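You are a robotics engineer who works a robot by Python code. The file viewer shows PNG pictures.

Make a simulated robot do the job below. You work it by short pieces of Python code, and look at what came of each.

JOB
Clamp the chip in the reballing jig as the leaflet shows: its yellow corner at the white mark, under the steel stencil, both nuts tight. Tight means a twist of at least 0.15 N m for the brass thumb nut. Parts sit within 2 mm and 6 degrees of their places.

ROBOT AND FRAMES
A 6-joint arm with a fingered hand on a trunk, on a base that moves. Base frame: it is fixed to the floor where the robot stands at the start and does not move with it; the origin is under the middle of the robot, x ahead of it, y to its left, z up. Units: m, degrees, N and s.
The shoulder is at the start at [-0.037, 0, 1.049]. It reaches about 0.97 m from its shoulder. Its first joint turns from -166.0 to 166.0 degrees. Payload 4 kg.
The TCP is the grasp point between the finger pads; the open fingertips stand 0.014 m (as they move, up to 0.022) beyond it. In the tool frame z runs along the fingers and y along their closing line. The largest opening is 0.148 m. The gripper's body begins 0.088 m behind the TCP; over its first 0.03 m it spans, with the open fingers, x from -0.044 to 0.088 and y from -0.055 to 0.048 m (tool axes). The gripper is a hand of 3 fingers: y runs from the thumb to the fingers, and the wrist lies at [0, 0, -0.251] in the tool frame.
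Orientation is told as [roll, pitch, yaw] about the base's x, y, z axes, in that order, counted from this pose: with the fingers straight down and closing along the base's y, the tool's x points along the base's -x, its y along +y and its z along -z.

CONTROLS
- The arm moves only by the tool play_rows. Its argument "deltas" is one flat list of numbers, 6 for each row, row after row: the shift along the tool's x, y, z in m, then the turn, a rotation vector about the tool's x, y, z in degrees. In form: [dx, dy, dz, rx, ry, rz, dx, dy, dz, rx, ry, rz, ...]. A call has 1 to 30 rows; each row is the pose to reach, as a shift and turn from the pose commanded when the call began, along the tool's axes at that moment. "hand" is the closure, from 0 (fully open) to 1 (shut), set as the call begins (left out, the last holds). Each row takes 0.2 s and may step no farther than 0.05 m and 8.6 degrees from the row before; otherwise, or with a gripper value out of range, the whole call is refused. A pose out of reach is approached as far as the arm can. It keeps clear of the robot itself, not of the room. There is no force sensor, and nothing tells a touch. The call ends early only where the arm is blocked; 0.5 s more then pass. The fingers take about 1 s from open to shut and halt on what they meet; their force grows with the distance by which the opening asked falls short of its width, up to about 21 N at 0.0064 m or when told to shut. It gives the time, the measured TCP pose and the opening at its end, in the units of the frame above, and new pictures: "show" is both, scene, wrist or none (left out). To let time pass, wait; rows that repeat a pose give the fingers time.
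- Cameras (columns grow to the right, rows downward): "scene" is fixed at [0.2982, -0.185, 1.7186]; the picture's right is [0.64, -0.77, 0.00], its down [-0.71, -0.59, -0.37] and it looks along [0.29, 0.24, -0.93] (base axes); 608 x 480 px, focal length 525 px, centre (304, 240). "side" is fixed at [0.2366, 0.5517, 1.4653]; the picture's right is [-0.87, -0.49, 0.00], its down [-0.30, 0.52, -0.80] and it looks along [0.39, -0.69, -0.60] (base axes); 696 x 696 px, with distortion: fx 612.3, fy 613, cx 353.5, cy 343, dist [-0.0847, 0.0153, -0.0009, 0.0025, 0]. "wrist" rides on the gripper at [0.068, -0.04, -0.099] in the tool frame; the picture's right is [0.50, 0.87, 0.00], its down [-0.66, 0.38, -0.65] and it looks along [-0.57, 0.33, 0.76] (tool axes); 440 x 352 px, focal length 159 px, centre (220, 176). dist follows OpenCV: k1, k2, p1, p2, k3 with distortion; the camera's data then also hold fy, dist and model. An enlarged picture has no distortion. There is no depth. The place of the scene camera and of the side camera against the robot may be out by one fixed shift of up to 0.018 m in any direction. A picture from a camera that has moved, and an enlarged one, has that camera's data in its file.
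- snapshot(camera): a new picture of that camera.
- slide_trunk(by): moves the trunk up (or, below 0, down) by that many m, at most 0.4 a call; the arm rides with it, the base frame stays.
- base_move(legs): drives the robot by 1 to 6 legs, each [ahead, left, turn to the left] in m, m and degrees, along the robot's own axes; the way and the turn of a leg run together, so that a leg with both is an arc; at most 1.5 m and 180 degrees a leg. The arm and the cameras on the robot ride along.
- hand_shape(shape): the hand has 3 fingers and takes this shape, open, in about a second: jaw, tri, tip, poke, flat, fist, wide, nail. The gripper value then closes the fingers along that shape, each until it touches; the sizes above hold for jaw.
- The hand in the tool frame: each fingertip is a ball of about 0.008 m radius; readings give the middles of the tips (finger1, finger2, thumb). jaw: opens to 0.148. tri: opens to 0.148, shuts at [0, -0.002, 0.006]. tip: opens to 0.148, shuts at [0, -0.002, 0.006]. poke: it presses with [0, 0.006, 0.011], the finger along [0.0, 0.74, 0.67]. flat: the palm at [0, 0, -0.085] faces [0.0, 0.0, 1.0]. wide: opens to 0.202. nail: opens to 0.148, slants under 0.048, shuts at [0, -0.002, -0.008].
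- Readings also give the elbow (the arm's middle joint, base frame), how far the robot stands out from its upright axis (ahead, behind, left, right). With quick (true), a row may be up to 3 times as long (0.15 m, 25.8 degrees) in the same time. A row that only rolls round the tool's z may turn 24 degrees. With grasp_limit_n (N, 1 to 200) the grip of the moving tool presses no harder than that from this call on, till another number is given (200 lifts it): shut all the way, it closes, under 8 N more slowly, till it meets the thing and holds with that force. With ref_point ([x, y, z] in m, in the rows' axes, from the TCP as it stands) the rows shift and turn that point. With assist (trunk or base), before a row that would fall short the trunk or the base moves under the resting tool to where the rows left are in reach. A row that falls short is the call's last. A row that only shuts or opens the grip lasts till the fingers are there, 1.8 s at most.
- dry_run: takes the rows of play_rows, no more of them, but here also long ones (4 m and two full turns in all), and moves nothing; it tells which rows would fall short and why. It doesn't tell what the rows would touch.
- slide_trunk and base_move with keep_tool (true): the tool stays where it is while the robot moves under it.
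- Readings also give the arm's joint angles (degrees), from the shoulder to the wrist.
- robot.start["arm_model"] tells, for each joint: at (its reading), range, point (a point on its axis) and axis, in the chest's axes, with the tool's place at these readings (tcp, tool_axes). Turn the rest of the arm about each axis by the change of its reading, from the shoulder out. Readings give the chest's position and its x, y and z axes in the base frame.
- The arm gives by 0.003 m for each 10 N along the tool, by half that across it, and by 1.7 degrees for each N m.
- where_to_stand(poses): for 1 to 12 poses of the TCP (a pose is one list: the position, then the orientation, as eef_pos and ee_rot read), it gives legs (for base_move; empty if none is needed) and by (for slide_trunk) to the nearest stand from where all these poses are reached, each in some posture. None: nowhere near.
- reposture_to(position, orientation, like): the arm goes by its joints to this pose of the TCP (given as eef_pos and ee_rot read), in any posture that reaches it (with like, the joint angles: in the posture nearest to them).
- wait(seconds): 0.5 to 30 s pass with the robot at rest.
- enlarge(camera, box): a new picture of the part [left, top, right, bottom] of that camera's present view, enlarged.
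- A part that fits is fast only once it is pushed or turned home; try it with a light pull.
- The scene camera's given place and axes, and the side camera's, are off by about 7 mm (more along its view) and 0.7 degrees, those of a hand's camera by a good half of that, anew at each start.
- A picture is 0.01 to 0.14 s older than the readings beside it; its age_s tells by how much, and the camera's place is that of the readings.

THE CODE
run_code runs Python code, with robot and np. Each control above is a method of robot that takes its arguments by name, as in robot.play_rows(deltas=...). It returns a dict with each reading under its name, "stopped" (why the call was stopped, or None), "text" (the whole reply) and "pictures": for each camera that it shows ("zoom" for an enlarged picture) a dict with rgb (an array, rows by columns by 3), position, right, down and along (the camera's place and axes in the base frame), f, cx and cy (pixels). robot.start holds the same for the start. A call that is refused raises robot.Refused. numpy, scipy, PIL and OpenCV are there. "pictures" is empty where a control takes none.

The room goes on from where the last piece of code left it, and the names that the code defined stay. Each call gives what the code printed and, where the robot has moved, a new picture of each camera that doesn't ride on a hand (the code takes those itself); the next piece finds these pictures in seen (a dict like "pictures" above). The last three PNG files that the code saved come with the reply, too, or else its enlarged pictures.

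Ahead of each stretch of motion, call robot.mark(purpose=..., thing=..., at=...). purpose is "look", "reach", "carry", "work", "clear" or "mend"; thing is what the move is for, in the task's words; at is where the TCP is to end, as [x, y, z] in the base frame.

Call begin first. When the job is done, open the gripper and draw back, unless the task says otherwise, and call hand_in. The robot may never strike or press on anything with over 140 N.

Request:
begin()

```text
The code runs in /workdir/runs/start0.
t: 0.0
eef_pos: [0.2866, 0.1921, 1.0624]
ee_rot: [-0.1, -0.1, 0.1]
grip_width: 0.148
shape: jaw
fingertips: [[0.0712, 0.0409, 0.0058], [-0.0711, 0.0409, 0.006], [0.0, -0.0821, 0.0061]]
joint angles: [-35.3, -7.4, 0.0, 113.0, -6.5, 66.0, -52.5]
elbow: [0.0223, -0.0091, 1.4217]
trunk travel left (down, up): [-0.2, 0.117]
robot x, y, heading: [0.0015, 0.0014, -0.1]
stands out: [0.37, 0.309, 0.359, 0.26]
chest position: [-0.0675, 0.0002, 1.0551]
chest axes: [[0.9839, 0.0, -0.1789], [0.0, 1.0, 0.0], [0.1789, 0.0, 0.9839]]
at 0 s; pictures: scene, side
```

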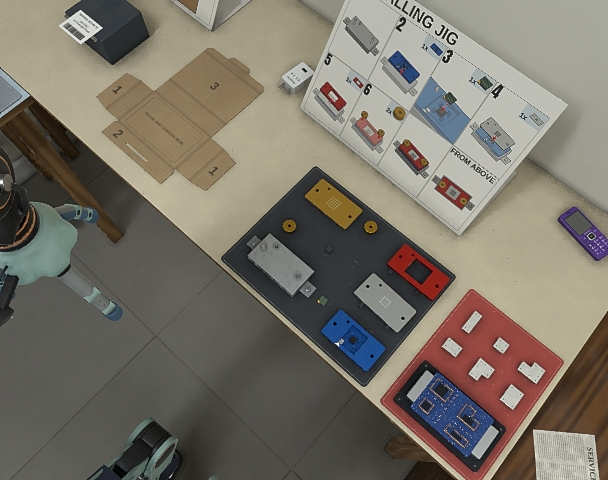

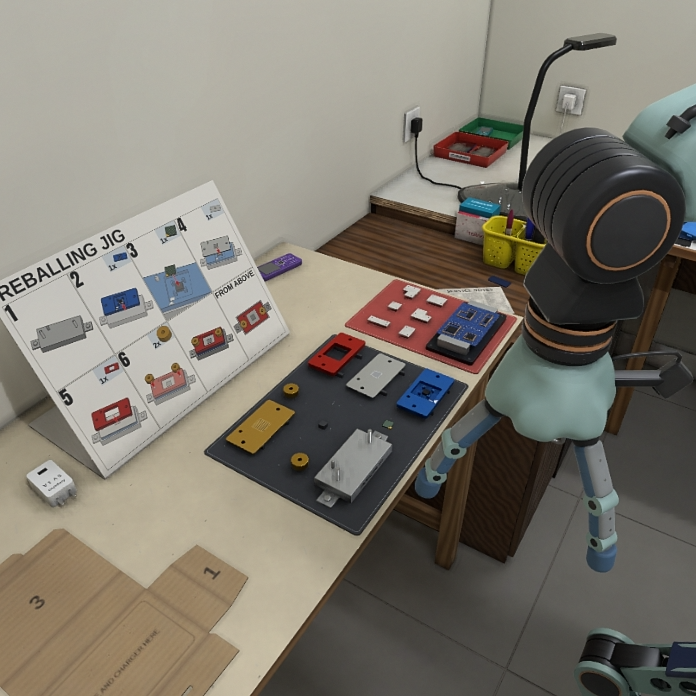

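```python
from PIL import Image
import cv2, json
print(robot.start.keys())
print({k:v for k,v in robot.start.items() if k not in('pictures','text')})
def save(p,name):
    Image.fromarray(p['rgb']).save(name)
r=robot.enlarge(camera='side',box=[0,170,300,480]); z=r['pictures']['zoom']; save(z,'a.png'); print(z['rgb'].shape, {k:v for k,v in z.items() if k!='rgb'})
r=robot.enlarge(camera='scene',box=[300,0,570,240]); z=r['pictures']['zoom']; save(z,'b.png'); print(z['rgb'].shape)
r=robot.enlarge(camera='scene',box=[220,160,460,390]); z=r['pictures']['zoom']; save(z,'c.png')
```

```text
dict_keys(['stopped', 'text', 't', 'eef_pos', 'ee_rot', 'grip_width', 'shape', 'fingertips', 'joint angles', 'elbow', 'trunk travel left (down, up)', 'robot x, y, heading', 'stands out', 'chest position', 'chest axes', 'pictures', 'arm_model'])
{'stopped': None, 't': 0.0, 'eef_pos': [0.2866, 0.1921, 1.0624], 'ee_rot': [-0.1, -0.1, 0.1], 'grip_width': 0.148, 'shape': 'jaw', 'fingertips': [[0.0712, 0.0409, 0.0058], [-0.0711, 0.0409, 0.006], [0.0, -0.0821, 0.0061]], 'joint angles': [-35.3, -7.4, 0.0, 113.0, -6.5, 66.0, -52.5], 'elbow': [0.0223, -0.0091, 1.4217], 'trunk travel left (down, up)': [-0.2, 0.117], 'robot x, y, heading': [0.0015, 0.0014, -0.1], 'stands out': [0.37, 0.309, 0.359, 0.26], 'chest position': [-0.0675, 0.0002, 1.0551], 'chest axes': [[0.9839, 0.0, -0.1789], [0.0, 1.0, 0.0], [0.1789, 0.0, 0.9839]], 'arm_model': {'at': [-35.3, -7.36, 0.0, 113.01, -6.5, 66.04, -52.49], 'range': [[-164.0, 164.0], [-84.0, 118.0], [0.0, 0.0], [2.0, 147.0], [-164.0, 164.0], [-115.0, 115.0], [-172.0, 172.0]], 'point': [[0.03, 0.0, -0.1675], [0.03, 0.0, 0.0], [0.0183, -0.0083, 0.1114], [0.0216, -0.0059, 0.3762], [0.1169, 0.0615, 0.383], [0.3016, 0.1923, 0.3196], [0.3141, 0.1923, 0.2507]], 'axis': [[0.0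, 0.0, -1.0], [-0.5778, 0.8162, 0.0], [0.0, 0.0, 0.0], [-0.5778, 0.8162, 0.0], [0.7859, 0.5564, -0.2698], [-0.599, 0.7933, -0.109], [0.179, 0.0, -0.9839]], 'slides': [False, False, False, False, False, False, False], 'tcp': [0.3465, 0.1923, 0.0729], 'tool_axes': [[-0.9839, 0.0001, -0.179], [0.0001, 1.0, 0.0], [0.179, 0.0, -0.9839]]}}
(696, 696, 3) {'position': array([0.2366, 0.5517, 1.4653]), 'right': array([-0.8693, -0.4942,  0.    ]), 'down': array([-0.2978,  0.5238, -0.7981]), 'along': array([ 0.3944, -0.6938, -0.6026]), 'f': 1326.1, 'cx': 804.2, 'cy': 388.1, 'age_s': 0.042}
(480, 608, 3)
at 0 s; pictures: a.png, b.png, c.png
```

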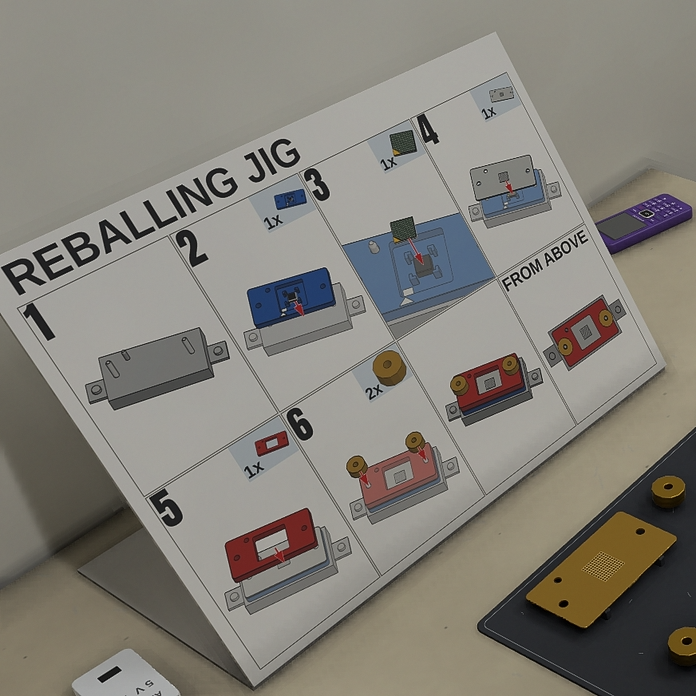

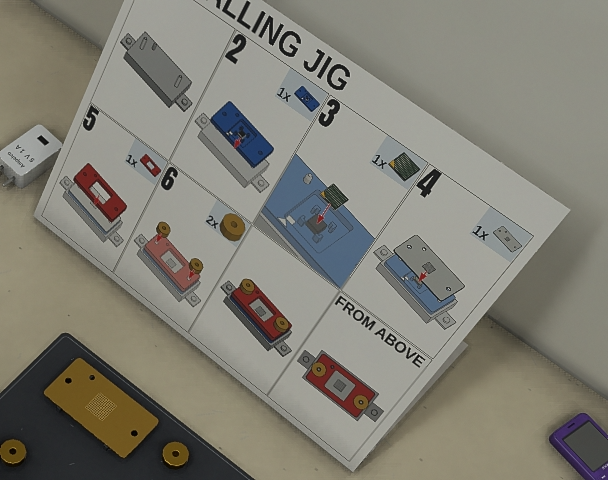

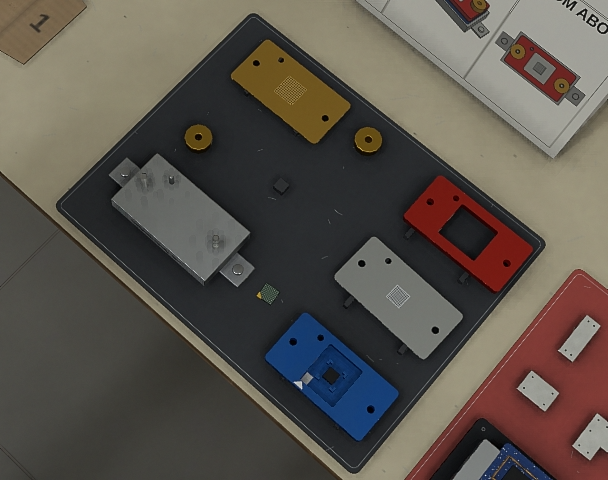

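```python
def zoom(cam,box,name=None):
    r=robot.enlarge(camera=cam,box=[int(b) for b in box]); z=r['pictures']['zoom']
    if name: save(z,name)
    return z
zoom('side',[20,240,150,370],'a.png')
zoom('side',[130,195,250,315],'b.png')
zoom('side',[80,310,230,460],'c.png')
```

```text
at 0 s; pictures: a.png, b.png, c.png
```

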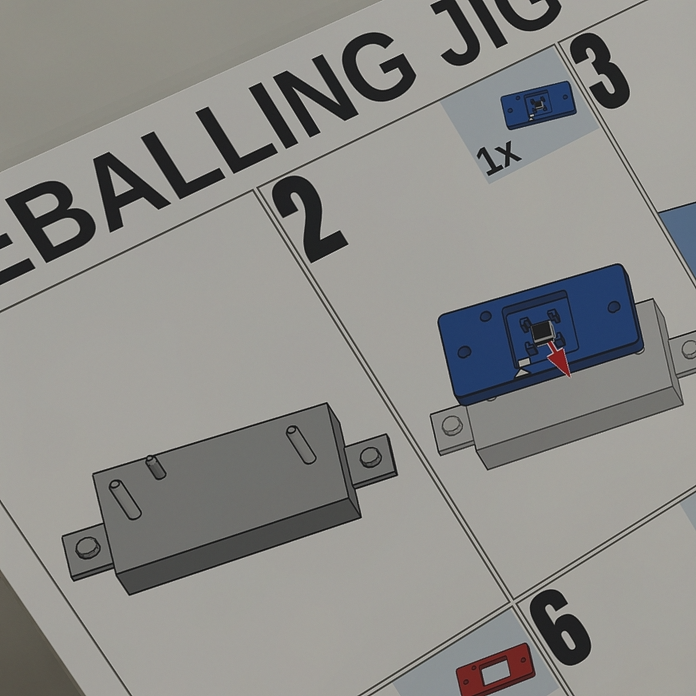

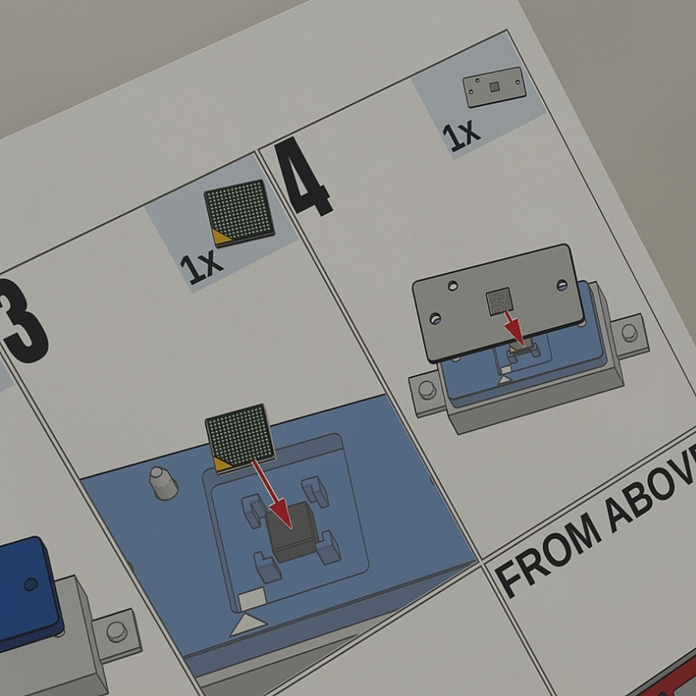

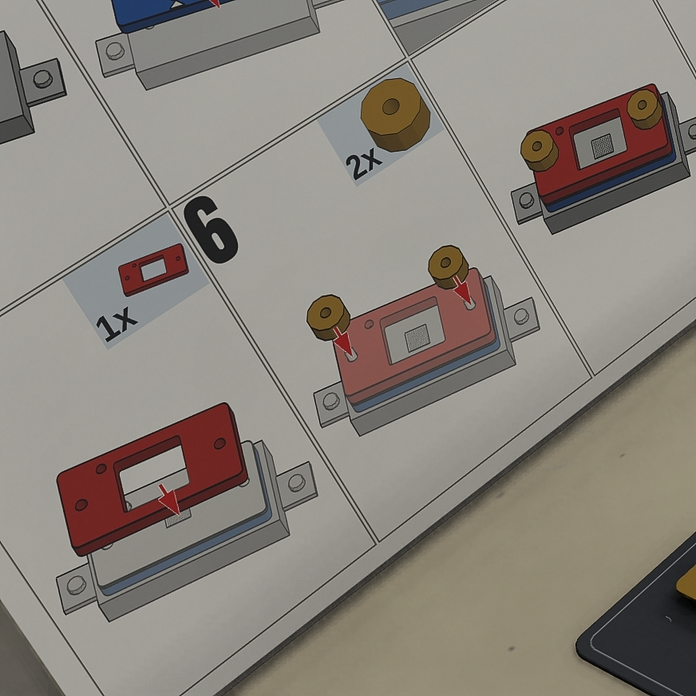

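```python
zoom('side',[300,400,416,516],'a.png')
zoom('side',[300,320,470,440],'b.png')
zoom('side',[215,370,335,490],'c.png')
```

```text
at 0 s; pictures: a.png, b.png, c.png
```

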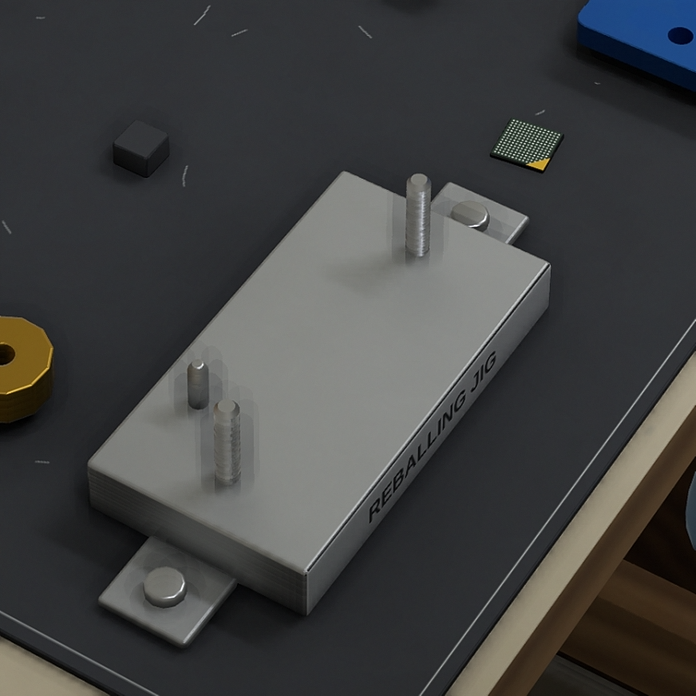

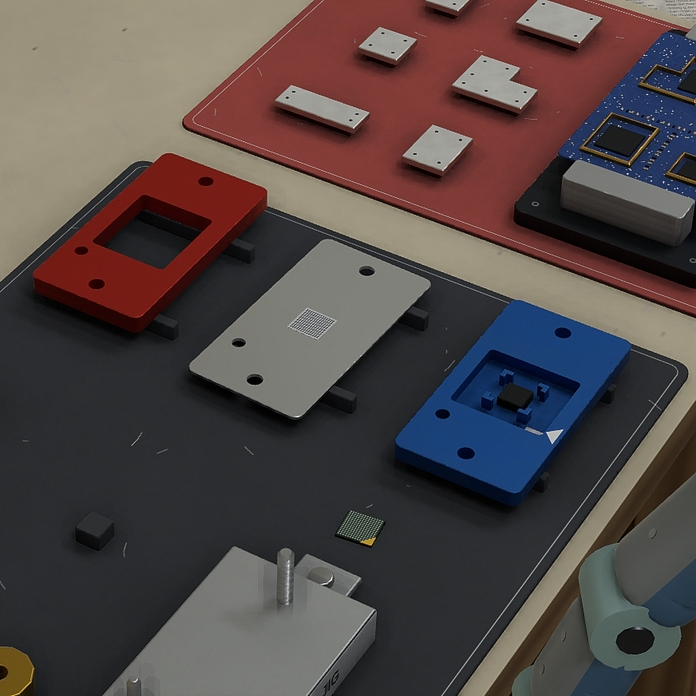

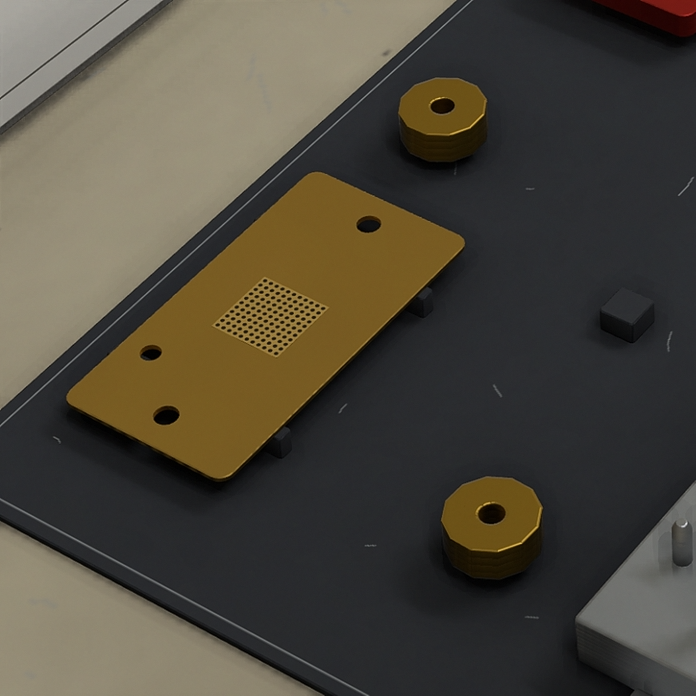

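```python
Z={}
Z['sc_base']=zoom('scene',[235,222,336,302],'a.png')
Z['sc_blue']=zoom('scene',[300,292,401,372],'b.png')
Z['sd_blue']=zoom('side',[366,350,466,450],'c.png')
for k in Z: print(k,{a:b for a,b in Z[k].items() if a!='rgb'})
```

```text
sc_base {'position': array([ 0.2982, -0.185 ,  1.7186]), 'right': array([ 0.641 , -0.7675,  0.    ]), 'down': array([-0.7122, -0.5948, -0.3728]), 'along': array([ 0.2862,  0.239 , -0.9279]), 'f': 3150.9, 'cx': 415.0, 'cy': 108.0, 'age_s': 0.028}
sc_blue {'position': array([ 0.2982, -0.185 ,  1.7186]), 'right': array([ 0.641 , -0.7675,  0.    ]), 'down': array([-0.7122, -0.5948, -0.3728]), 'along': array([ 0.2862,  0.239 , -0.9279]), 'f': 3150.9, 'cx': 25.0, 'cy': -312.0, 'age_s': 0.028}
sd_blue {'position': array([0.2366, 0.5517, 1.4653]), 'right': array([-0.8693, -0.4942,  0.    ]), 'down': array([-0.2978,  0.5238, -0.7981]), 'along': array([ 0.3944, -0.6938, -0.6026]), 'f': 4241.0, 'cx': -86.5, 'cy': -48.4, 'age_s': 0.042}
at 0 s; pictures: a.png, b.png, c.png
```

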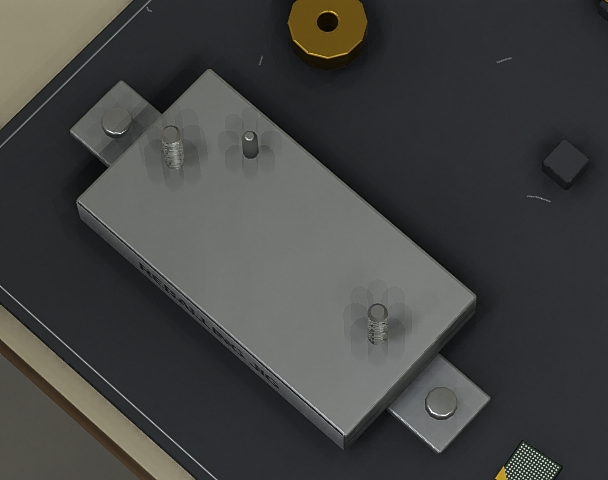

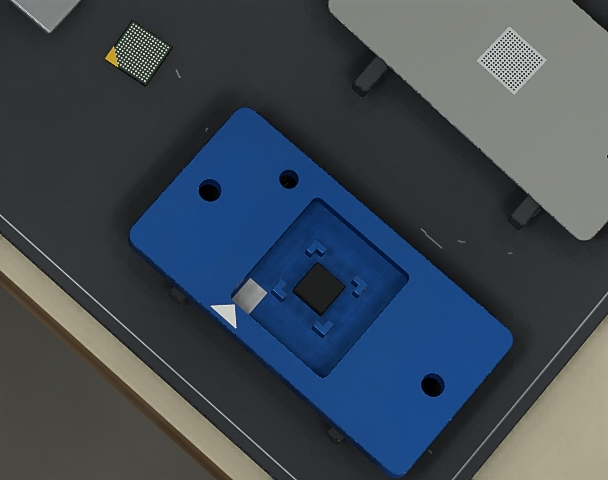

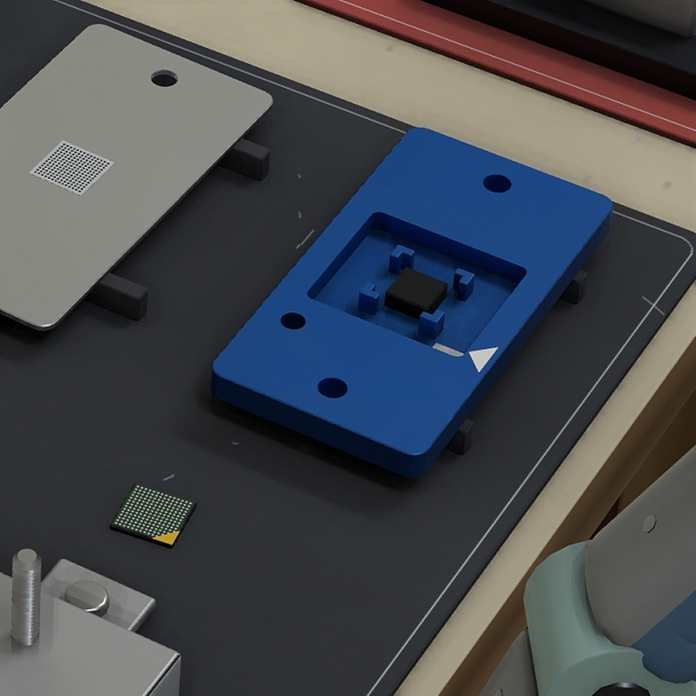

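```python
def ray(p,u,v):
    d=np.array(p['along'])+np.array(p['right'])*(u-p['cx'])/p['f']+np.array(p['down'])*(v-p['cy'])/p['f']
    return np.array(p['position']),d/np.linalg.norm(d)
def proj(p,P):
    d=np.array(P)-np.array(p['position']); z=d@np.array(p['along'])
    return np.array([p['cx']+p['f']*(d@np.array(p['right']))/z,p['cy']+p['f']*(d@np.array(p['down']))/z])
def tri(*obs):
    A=np.zeros((3,3));b=np.zeros(3);R=[]
    for p,u,v in obs:
        o,d=ray(p,u,v);M=np.eye(3)-np.outer(d,d);A+=M;b+=M@o;R.append((o,d))
    X=np.linalg.solve(A,b)
    return X,[np.linalg.norm(np.cross(X-o,d)) for o,d in R]
def onz(p,u,v,z):
    o,d=ray(p,u,v);return o+d*(z-o[2])/d[2]
np.set_printoptions(precision=4,suppress=True,linewidth=150)
Z['sd_base']=zoom('side',[300,400,416,516])
for n,a,b in [('blue holeA',(210,190),(332,387)),('blue holeB',(433,384),(497,183)),('blue pin',(289,179),(293,320)),('chip',(139,53),(153,515)),('stencil',(512,60),(72,167))]:
    print(n,*tri((Z['sc_blue'],*a),(Z['sd_blue'],*b)))
for n,a,b in [('studA',(171,133),(227,407)),('studB',(377,312),(418,180)),('pin',(250,136),(197,363)),('c1',(209,69),(88,467)),('c2',(77,202),(306,571)),('c3',(344,437),(551,264)),('c4',(476,297),(344,171)),('cube',(566,161),(141,135))]:
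    print(n,*tri((Z['sc_base'],*a),(Z['sd_base'],*b)))
Z['sc_red']=zoom('scene',[350,238,451,338],'a.png')
Z['sd_red']=zoom('side',[300,315,416,420],'b.png')
Z['sc_brass']=zoom('scene',[278,170,384,250],'c.png')
Z['sd_brass']=zoom('side',[215,370,335,490])
```

```text
blue holeA [ 0.4931 -0.0943  0.8231] [np.float64(0.004100074577620858), np.float64(0.004100074577621035)]
blue holeB [ 0.4898 -0.1771  0.8228] [np.float64(0.003699866576709511), np.float64(0.003699866576709624)]
blue pin [ 0.5102 -0.1098  0.8232] [np.float64(0.004028465818271383), np.float64(0.0040284658182711975)]
chip [ 0.5147 -0.051   0.8102] [np.float64(0.004255792130663667), np.float64(0.004255792130663492)]
stencil [ 0.5813 -0.1377  0.8182] [np.float64(0.003910048564599282), np.float64(0.003910048564599268)]
studA [0.5183 0.0906 0.849 ] [np.float64(0.0043458796269354), np.float64(0.0043458796269352645)]
studB [0.515  0.0078 0.8486] [np.float64(0.0044374856702471535), np.float64(0.004437485670247249)]
pin [0.5355 0.0751 0.8387] [np.float64(0.0045267753356269605), np.float64(0.004526775335627161)]
c1 [0.5477 0.1034 0.8249] [np.float64(0.004395471060627831), np.float64(0.004395471060628061)]
c2 [0.4896 0.1049 0.8258] [np.float64(0.0047989574321403335), np.float64(0.004798957432140355)]
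c3 [ 0.4851 -0.0045  0.8247] [np.float64(0.004331259703643066), np.float64(0.004331259703642935)]
c4 [ 0.5432 -0.0067  0.825 ] [np.float64(0.004351511725499319), np.float64(0.004351511725499182)]
cube [0.5969 0.0016 0.8181] [np.float64(0.004637210796177683), np.float64(0.004637210796177818)]
at 0 s; pictures: a.png, b.png, c.png
```

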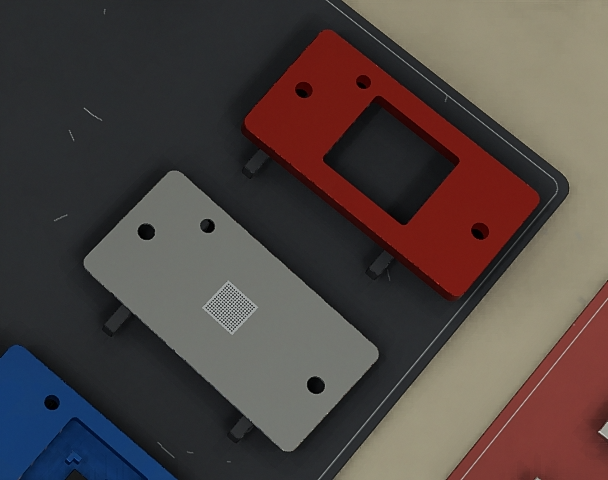

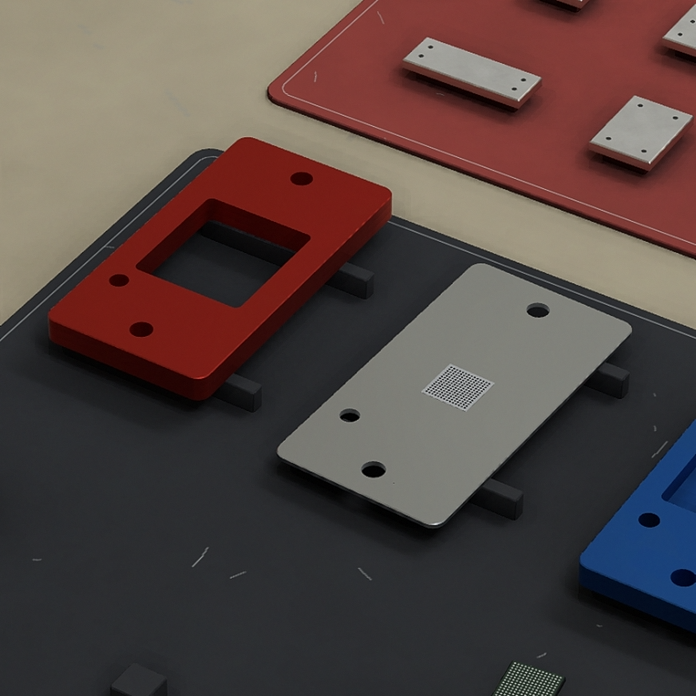

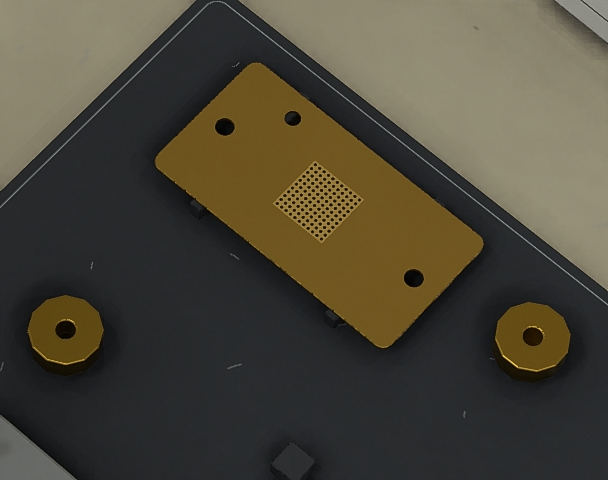

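```python
from scipy.spatial.transform import Rotation as Rot
R0=np.diag([-1.,1,-1])
def Rof(rpy): return Rot.from_euler('xyz',rpy,degrees=True).as_matrix()@R0
def rpyof(R): return Rot.from_matrix(R@R0.T).as_euler('xyz',degrees=True)
st=robot.start
def tipsW(s): return np.array(s['eef_pos'])+np.array(s['fingertips'])@Rof(s['ee_rot']).T
T=tipsW(st);print(T)
Z['sc_h0']=zoom('scene',[0,180,190,330])
Z['sd_h0']=zoom('side',[400,380,640,620])
def draw(p,pts,name,r=0.008):
    im=np.ascontiguousarray(p['rgb'].copy())
    for P in pts:
        uv=proj(p,P); zz=(np.array(P)-p['position'])@p['along']
        cv2.circle(im,(int(round(uv[0]*16)),int(round(uv[1]*16))),int(r*p['f']/zz*16),(255,0,255),1,cv2.LINE_AA,4)
    Image.fromarray(im).save(name)
draw(Z['sc_h0'],T,'a.png');draw(Z['sd_h0'],T,'b.png')
r=robot.snapshot(camera='wrist');W0=r['pictures']['wrist'];print({k:v for k,v in W0.items() if k!='rgb'})
Image.fromarray(W0['rgb']).resize((880,704),Image.LANCZOS).save('c.png')
```

```text
[[0.2153 0.2329 1.0564]
 [0.3576 0.2331 1.0565]
 [0.2868 0.11   1.0564]]
{'position': array([0.2185, 0.1533, 1.1607]), 'right': array([-0.5003,  0.8659,  0.0004]), 'down': array([0.6547, 0.378 , 0.6545]), 'along': array([ 0.5666,  0.3276, -0.7561]), 'f': 158.7, 'cx': 220.0, 'cy': 176.0, 'age_s': 0.04}
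at 0 s; pictures: a.png, b.png, c.png
```

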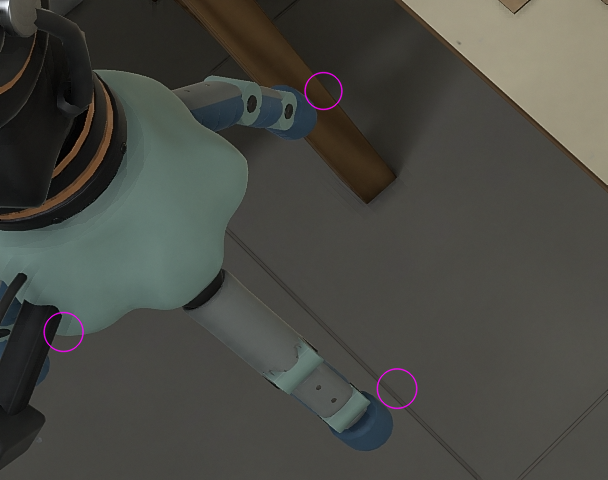

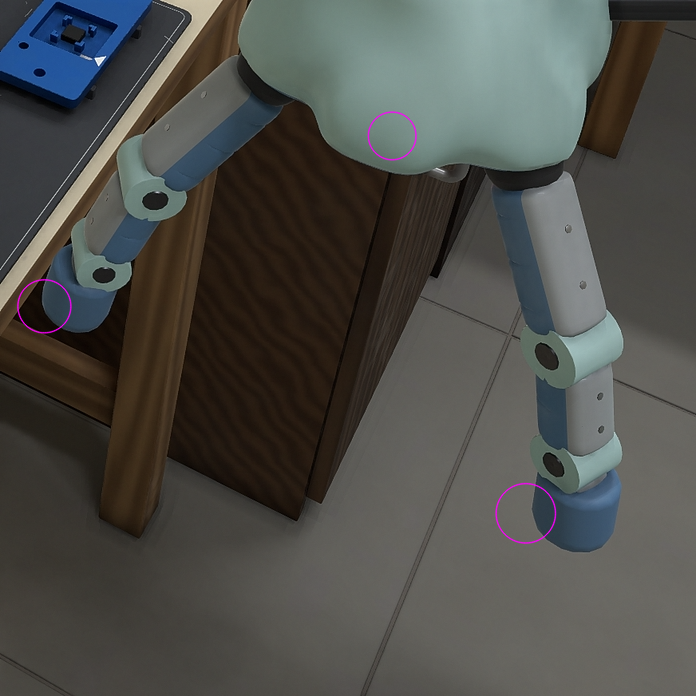

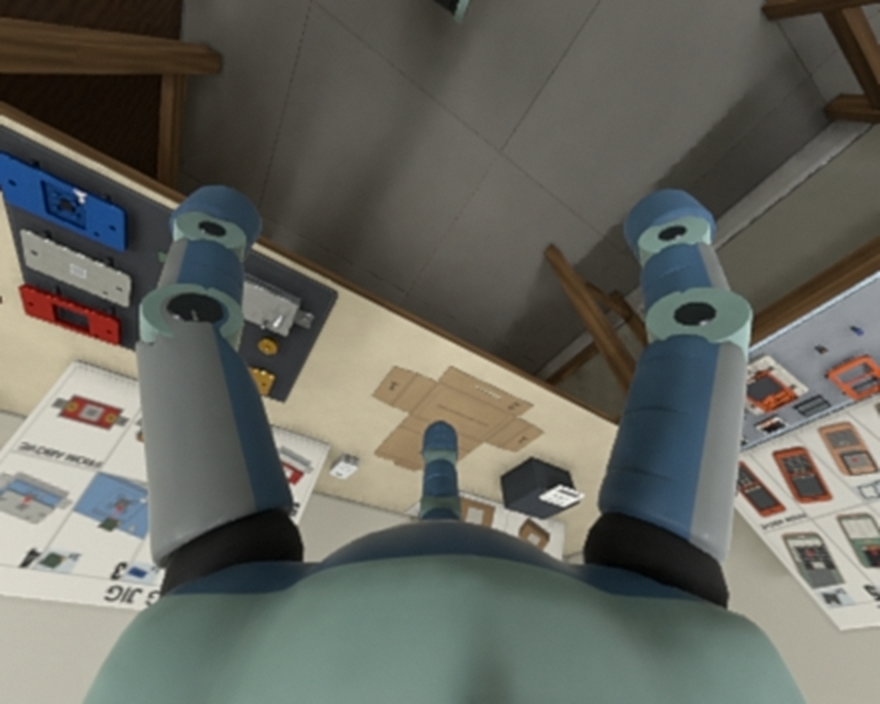

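```python
from scipy import ndimage as ndi
from scipy.optimize import least_squares
SZ={'scene':(608,480),'side':(696,696),'wrist':(440,352)}
def pose_of(p):
    R=np.array([p['right'],p['down'],p['along']],float).T
    U,_,Vt=np.linalg.svd(R); return U@Vt,np.array(p['position'],float)
CORR={c:np.zeros(6) for c in SZ}   # camera-frame rotvec (rad), shift (m)
def fixed(p,cam,c=None):
    c=CORR[cam] if c is None else c
    R,t=pose_of(p); R2=R@Rot.from_rotvec(c[:3]).as_matrix(); t2=t+R@c[3:]
    q=dict(p); q.update(position=t2,right=R2[:,0],down=R2[:,1],along=R2[:,2],cam=cam,raw=p); return q
def projN(p,P):
    d=np.asarray(P)-p['position']; z=d@p['along']
    return np.stack([p['cx']+p['f']*(d@p['right'])/z,p['cy']+p['f']*(d@p['down'])/z],-1)
BASEPIC={c:robot.start['pictures'][c] for c in ('scene','side')}
print({k:v for k,v in BASEPIC['side'].items() if k!='rgb'})
def fullpx(cam,P,base=None):
    p=fixed(base if base is not None else BASEPIC[cam],cam)
    d=np.asarray(P)-p['position']; x=(d@p['right'])/(d@p['along']); y=(d@p['down'])/(d@p['along'])
    if cam=='side':
        k1,k2,p1,p2,k3=p['dist'];r2=x*x+y*y;g=1+k1*r2+k2*r2*r2
        x,y=x*g+2*p1*x*y+p2*(r2+2*x*x),y*g+p1*(r2+2*y*y)+2*p2*x*y
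    return np.array([p['cx']+p['f']*x,p['cy']+p['f']*y])
def zat(cam,P,mag=6,base=None):
    if cam=='wrist' and base is None: base=robot.snapshot(camera='wrist')['pictures']['wrist']
    u,v=fullpx(cam,P,base); W,H=SZ[cam]; w,h=int(round(W/mag)),int(round(H/mag))
    l=int(np.clip(round(u-w/2),0,W-w)); t=int(np.clip(round(v-h/2),0,H-h))
    return fixed(zoom(cam,[l,t,l+w,t+h]),cam)
def samp(p,P):
    uv=projN(p,P)-0.5; im=p['rgb'].astype(np.float32)
    return np.stack([ndi.map_coordinates(im[...,k],[uv[...,1],uv[...,0]],order=1,mode='constant') for k in range(3)],-1)
def rect(p,C,half,res=0.0001,hy=None):
    # top view: picture up = +x, picture left = +y
    hy=half if hy is None else hy
    a=np.arange(-half,half,res)+res/2; b=np.arange(-hy,hy,res)+res/2
    X,Y=np.meshgrid(C[0]-a,C[1]-b,indexing='ij')
    return np.clip(samp(p,np.stack([X,Y,np.full_like(X,C[2])],-1)),0,255).astype(np.uint8)
def fitcirc(p,C,r,win=0.0012,it=3,angs=None,fixr=False):
    C=np.array(C,float); th=np.linspace(0,2*np.pi,72,endpoint=False) if angs is None else np.radians(angs)
    for k in range(it):
        rr=np.linspace(max(r-win,0.0002),r+win,61)
        P=C+np.stack([np.outer(np.cos(th),rr),np.outer(np.sin(th),rr),np.zeros((len(th),len(rr)))],-1)
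        I=ndi.gaussian_filter1d(samp(p,P),0.00012/(rr[1]-rr[0]),axis=1,mode='nearest')
        g=np.linalg.norm(np.gradient(I,axis=1),axis=2); j=g.argmax(1); w=g.max(1)
        E=P[np.arange(len(th)),j][:,:2]; w=np.minimum(w/np.median(w),1)
        s=least_squares(lambda x:w*(np.linalg.norm(E-x[:2],axis=1)-(r if fixr else x[2]))*1e3,[C[0],C[1],r],loss='cauchy',f_scale=0.1,x_scale=1e-3)
        C[:2]=s.x[:2]; r=r if fixr else s.x[2]; win=max(win*0.6,0.0005)
    return C,r,np.median(np.abs(s.fun))
def sheet(ims,name,n=6):
    h=max(i.shape[0] for i in ims);w=max(i.shape[1] for i in ims);m=(len(ims)+n-1)//n
    S=np.zeros((m*h,min(n,len(ims))*w,3),np.uint8)
    for k,i in enumerate(ims): S[(k//n)*h:(k//n)*h+i.shape[0],(k%n)*w:(k%n)*w+i.shape[1]]=i
    Image.fromarray(S).save(name)
def circim(p,C,r,half=0.007,res=0.0001,lab=''):
    im=np.ascontiguousarray(rect(p,C,half,res)); c=(im.shape[0]-1)/2
    for a in range(0,360,30):
        cv2.circle(im,(int(16*(c+r/res*np.cos(np.radians(a)))),int(16*(c+r/res*np.sin(np.radians(a))))),14,(255,0,255),-1,cv2.LINE_AA,4)
    cv2.putText(im,lab,(2,12),0,0.4,(255,255,255),1); return im
pk={'bA':('blue',(210,190),'blue',(332,387),.0035),'bB':('blue',(433,384),'blue',(497,183),.0035),'bP':('blue',(289,179),'blue',(293,320),.003),
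'sA':('red',(146,231),'red',(373,469),.0035),'sB':('red',(316,385),'red',(538,310),.0035),'sP':('red',(207,226),'red',(349,415),.003),
'rA':('red',(304,90),'red',(141,329),.0035),'rB':('red',(480,231),'red',(301,178),.0035),'rP':('red',(363,82),'red',(119,280),.003),
'gA':('brass',(225,126),'brass',(166,415),.0035),'gB':('brass',(413,278),'brass',(369,224),.0035),'gP':('brass',(292,118),'brass',(150,353),.003),
'n1':('brass',(66,329),'brass',(491,513),.003),'n2':('brass',(533,336),'brass',(442,105),.003),
'tA':('base',(171,133),'base',(227,407),.002),'tB':('base',(377,312),'base',(418,180),.002),
'hA':('base',(117,121),'base',(164,584),.0045),'hB':('base',(441,402),'base',(469,214),.0045)}
OBS=[];PT={};ims=[]
for n,(a,ua,b,ub,r0) in pk.items():
    X,e=tri((Z['sc_'+a],*ua),(Z['sd_'+b],*ub)); PT[n]=X
    for cam,zz,uv in(('scene',Z['sc_'+a],ua),('side',Z['sd_'+b],ub)):
        C=onz(zz,uv[0]+.5,uv[1]+.5,X[2]); p=zat(cam,C)
        C2,r2,res=fitcirc(p,C,r0,win=0.001)
        OBS.append(dict(n=n,cam=cam,raw={k:v for k,v in p['raw'].items() if k!='rgb'},uv=projN(p,C2),pose=0,sig=0.5))
        ims.append(circim(p,C2,r2,lab=n+cam)); print(n,cam,C2,round(r2*1e3,2),round(res,3))
sheet(ims,'a.png',8)
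```

```text
{'position': array([0.2366, 0.5517, 1.4653]), 'right': array([-0.8693, -0.4942,  0.    ]), 'down': array([-0.2978,  0.5238, -0.7981]), 'along': array([ 0.3944, -0.6938, -0.6026]), 'f': 612.3, 'cx': 353.5, 'cy': 343.0, 'fy': 613.0, 'dist': array([-0.0847,  0.0153, -0.0009,  0.0025,  0.    ]), 'model': 'radial', 'age_s': 0.042}
bA scene [ 0.4889 -0.0951  0.8231] 3.27 0.03
bA side [ 0.4972 -0.0943  0.8231] 3.29 0.031
bB scene [ 0.4858 -0.1779  0.8228] 3.28 0.035
bB side [ 0.4935 -0.1773  0.8228] 3.29 0.023
bP scene [ 0.506  -0.1106  0.8232] 2.78 0.034
bP side [ 0.5143 -0.1098  0.8232] 2.81 0.033
sA scene [ 0.5804 -0.0974  0.8184] 3.26 0.027
sA side [ 0.589  -0.0965  0.8184] 3.28 0.023
sB scene [ 0.5737 -0.1798  0.8178] 3.24 0.031
sB side [ 0.582  -0.1796  0.8178] 3.28 0.038
sP scene [ 0.5968 -0.1135  0.8183] 2.77 0.029
sP side [ 0.6054 -0.1129  0.8183] 2.79 0.032
rA scene [ 0.6607 -0.1099  0.825 ] 3.29 0.034
rA side [ 0.6698 -0.1095  0.825 ] 3.3 0.032
rB scene [ 0.6575 -0.1924  0.8249] 3.27 0.032
rB side [ 0.666  -0.1922  0.8249] 3.31 0.034
rP scene [ 0.6776 -0.1253  0.8252] 2.79 0.032
rP side [ 0.6867 -0.1248  0.8252] 2.81 0.033
gA scene [0.6704 0.0929 0.82  ] 3.24 0.03
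gA side [0.6804 0.0945 0.82  ] 3.28 0.021
gB scene [0.6673 0.0103 0.8195] 3.25 0.034
gB side [0.6771 0.0115 0.8195] 3.28 0.019
gP scene [0.6875 0.0774 0.8199] 2.77 0.033
gP side [0.6975 0.0789 0.8199] 2.8 0.02
n1 scene [0.5783 0.084  0.8256] 3.3 0.034
n1 side [0.5879 0.0855 0.8256] 3.29 0.018
n2 scene [ 0.6731 -0.0333  0.8256] 3.29 0.029
n2 side [ 0.6826 -0.0323  0.8256] 3.26 0.035
tA scene [0.5138 0.0895 0.849 ] 1.95 0.018
tA side [0.5232 0.0903 0.849 ] 1.95 0.019
tB scene [0.511  0.0069 0.8486] 2.17 0.076
tB side [0.5196 0.0072 0.8486] 1.98 0.017
hA scene [0.5145 0.1154 0.8157] 4.43 0.078
hA side [0.5243 0.1165 0.8157] 4.49 0.051
hB scene [ 0.5096 -0.0187  0.8151] 4.57 0.059
hB side [ 0.5185 -0.0181  0.8151] 4.49 0.064
at 0 s; pictures: a.png
```

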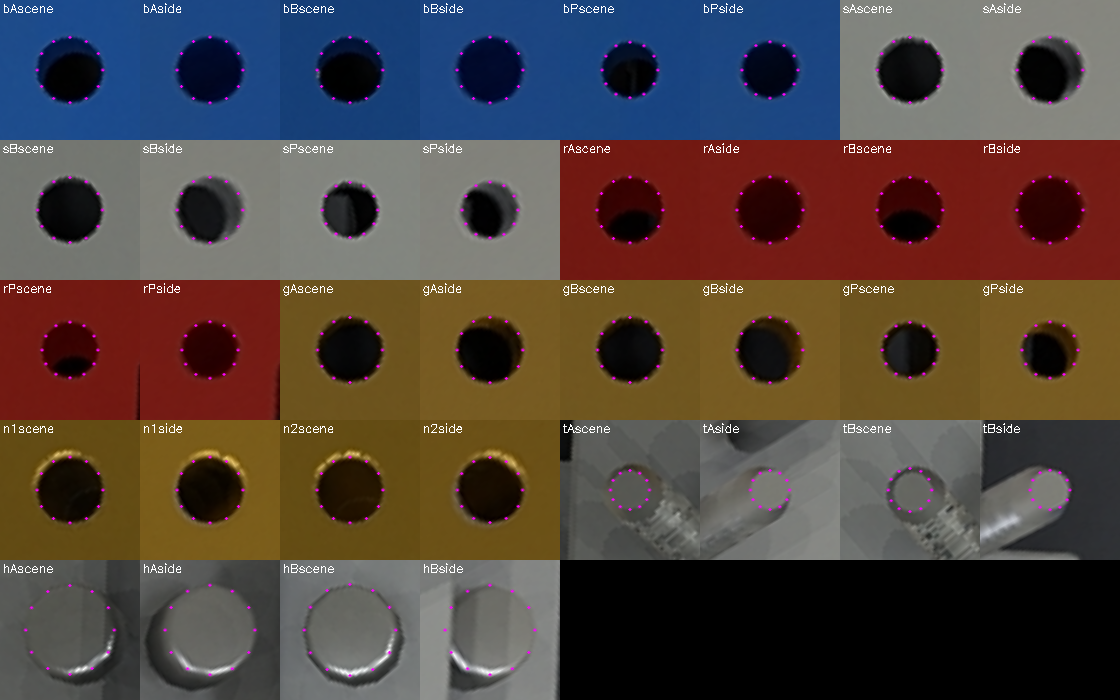

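```python
Z['w0_a']=zoom('wrist',[0,70,130,180],'a.png')
Z['w0_b']=zoom('wrist',[100,130,173,200],'b.png')
Z['w0_c']=zoom('wrist',[190,200,263,260],'c.png')
print({k:v for k,v in Z['w0_a'].items() if k!='rgb'},Z['w0_a']['rgb'].shape)
```

```text
{'position': array([0.2185, 0.1533, 1.1607]), 'right': array([-0.5003,  0.8659,  0.0004]), 'down': array([0.6547, 0.378 , 0.6545]), 'along': array([ 0.5666,  0.3276, -0.7561]), 'f': 507.9, 'cx': 704.0, 'cy': 339.2, 'age_s': 0.04} (352, 440, 3)
at 0 s; pictures: a.png, b.png, c.png
```

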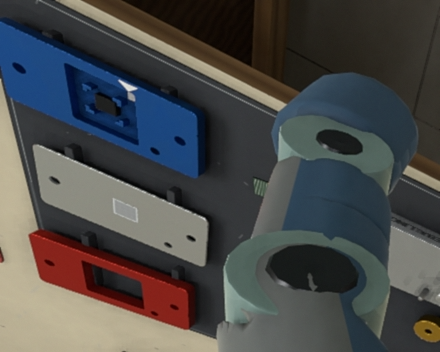

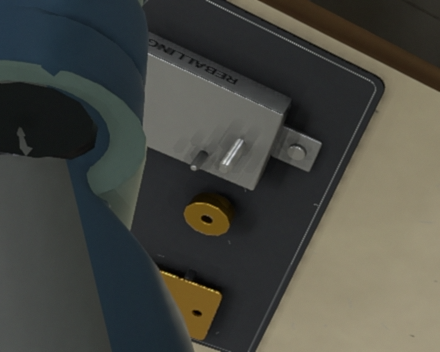

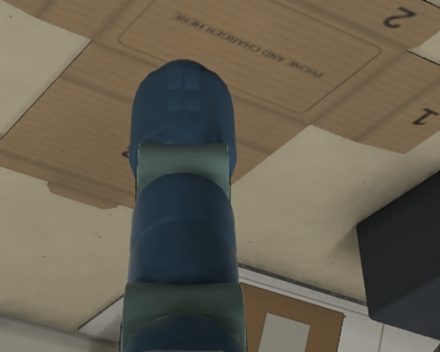

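```python
def strip(p): 
    p=p.get('raw',p); return {k:v for k,v in p.items() if k!='rgb'}
POSES={0:(np.array(st['eef_pos']),Rof(st['ee_rot']))}
ims=[]
for n,zk,uv,r0 in [('bA','w0_a',(181,140),.0033),('bB','w0_a',(20,68),.0033),('bP','w0_a',(154,151),.0028),('sA','w0_a',(191,238),.0033),('sB','w0_a',(54,180),.0033),('sP','w0_a',(169,245),.0028),('rA','w0_a',(175,307),.0033),('rB','w0_a',(49,264),.0033),('rP','w0_a',(154,314),.0028),('n1','w0_b',(207,218),.0033),('gA','w0_b',(196,313),.0033)]:
    C=onz(Z[zk],uv[0]+.5,uv[1]+.5,PT[n][2]); p=zat('wrist',C,base=W0)
    C2,r2,res=fitcirc(p,C,r0,win=0.0012)
    OBS.append(dict(n=n,cam='wrist',raw=strip(p),uv=projN(p,C2),pose=0,sig=0.5))
    ims.append(circim(p,C2,r2,lab=n)); print(n,C2,round(r2*1e3,2),round(res,3))
sheet(ims,'a.png',6)
# finger joint discs
def zpx(cam,u,v,mag=6):
    W,H=SZ[cam]; w,h=int(round(W/mag)),int(round(H/mag))
    l=int(np.clip(round(u-w/2),0,W-w)); t=int(np.clip(round(v-h/2),0,H-h))
    return zoom(cam,[l,t,l+w,t+h])
DISC=[];ims=[]
W0b=dict(W0)
for cam,src,uv,fi,j in [('scene',Z['sc_h0'],(252,104),1,0),('scene',Z['sc_h0'],(288,112),1,1),('side',Z['sd_h0'],(155,200),1,0),('side',Z['sd_h0'],(104,275),1,1),('side',Z['sd_h0'],(546,356),0,0),('side',Z['sd_h0'],(553,464),0,1),
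      ('wrist',W0,(98,154),2,0),('wrist',W0,(105.5,114.5),2,1),('wrist',W0,(348,157),0,0),('wrist',W0,(336,116.5),0,1)]:
    o,d=ray(src,uv[0]+.5,uv[1]+.5); P=o+d*0.3; p=zat(cam,P,base=W0 if cam=='wrist' else None); u=projN(p,P)
    hsv=cv2.cvtColor(p['rgb'],cv2.COLOR_RGB2HSV); im=p['rgb'].astype(int)
    m=((im[...,1]-im[...,0])<9)&(im[...,2]-im[...,0]<12)
    lab,_=ndi.label(ndi.binary_opening(m,iterations=1)); k=lab[int(u[1]),int(u[0])]; mm=ndi.binary_fill_holes(lab==k)
    cs,_=cv2.findContours(mm.astype(np.uint8),cv2.RETR_EXTERNAL,cv2.CHAIN_APPROX_NONE); e=cv2.fitEllipse(max(cs,key=len))
    v=np.ascontiguousarray(p['rgb'].copy()); cv2.ellipse(v,e,(255,0,255),1)
    x,y=int(u[0]),int(u[1]); v=np.pad(v,((110,110),(110,110),(0,0)))[y:y+220,x:x+220]; ims.append(v)
    DISC.append(dict(cam=cam,raw=strip(p),uv=np.array(e[0])+.5,fi=fi,j=j,pose=0)); print(cam,fi,j,u,e)
sheet(ims,'b.png',5)
```

```text
bA [ 0.4945 -0.0846  0.8231] 3.07 0.031
bB [ 0.491  -0.1649  0.8228] 3.1 0.048
bP [ 0.5109 -0.0996  0.8232] 2.6 0.051
sA [ 0.5826 -0.0869  0.8184] 3.01 0.052
sB [ 0.576  -0.167   0.8178] 3.03 0.052
sP [ 0.5983 -0.1026  0.8183] 2.51 0.087
rA [ 0.6593 -0.0989  0.825 ] 3.05 0.07
rB [ 0.6557 -0.1786  0.8249] 3.06 0.059
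rP [ 0.6752 -0.1136  0.8252] 2.59 0.072
n1 [0.5808 0.0885 0.8256] 2.8 0.104
gA [0.6692 0.0968 0.82  ] 2.9 0.077
scene 1 0 [306.5473 237.8427] ((304.83941650390625, 236.5891876220703), (17.24500274658203, 32.0626335144043), 10.579994201660156)
scene 1 1 [302.0436 240.8419] ((302.0284118652344, 238.51385498046875), (14.07168197631836, 28.621929168701172), 9.04113483428955)
side 1 0 [346.7253 348.016 ] ((345.8406066894531, 348.2607727050781), (37.51493835449219, 53.961578369140625), 83.56924438476562)
side 1 1 [345.3092 345.9253] ((343.5325012207031, 344.8336181640625), (31.69700050354004, 46.432193756103516), 85.31306457519531)
side 0 0 [342.8827 343.542 ] ((342.7289123535156, 343.3143310546875), (38.09501266479492, 64.28010559082031), 143.01536560058594)
side 0 1 [340.9003 345.3046] ((340.2000427246094, 345.74700927734375), (32.62245178222656, 57.35471725463867), 142.80032348632812)
wrist 2 0 [219.8492 175.9725] ((132.58717346191406, 197.32803344726562), (290.3204040527344, 400.7645263671875), 158.04153442382812)
wrist 2 1 [222.8045 172.8994] ((222.92970275878906, 169.6607208251953), (40.32768249511719, 89.3697509765625), 106.4680404663086)
wrist 0 0 [220.1824 175.982 ] ((213.23875427246094, 172.4770965576172), (71.95655059814453, 128.7679443359375), 84.3257064819336)
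wrist 0 1 [220.0585 178.9233] ((217.52169799804688, 176.09178161621094), (39.16743087768555, 88.07362365722656), 74.0083999633789)
at 0 s; pictures: a.png, b.png
```

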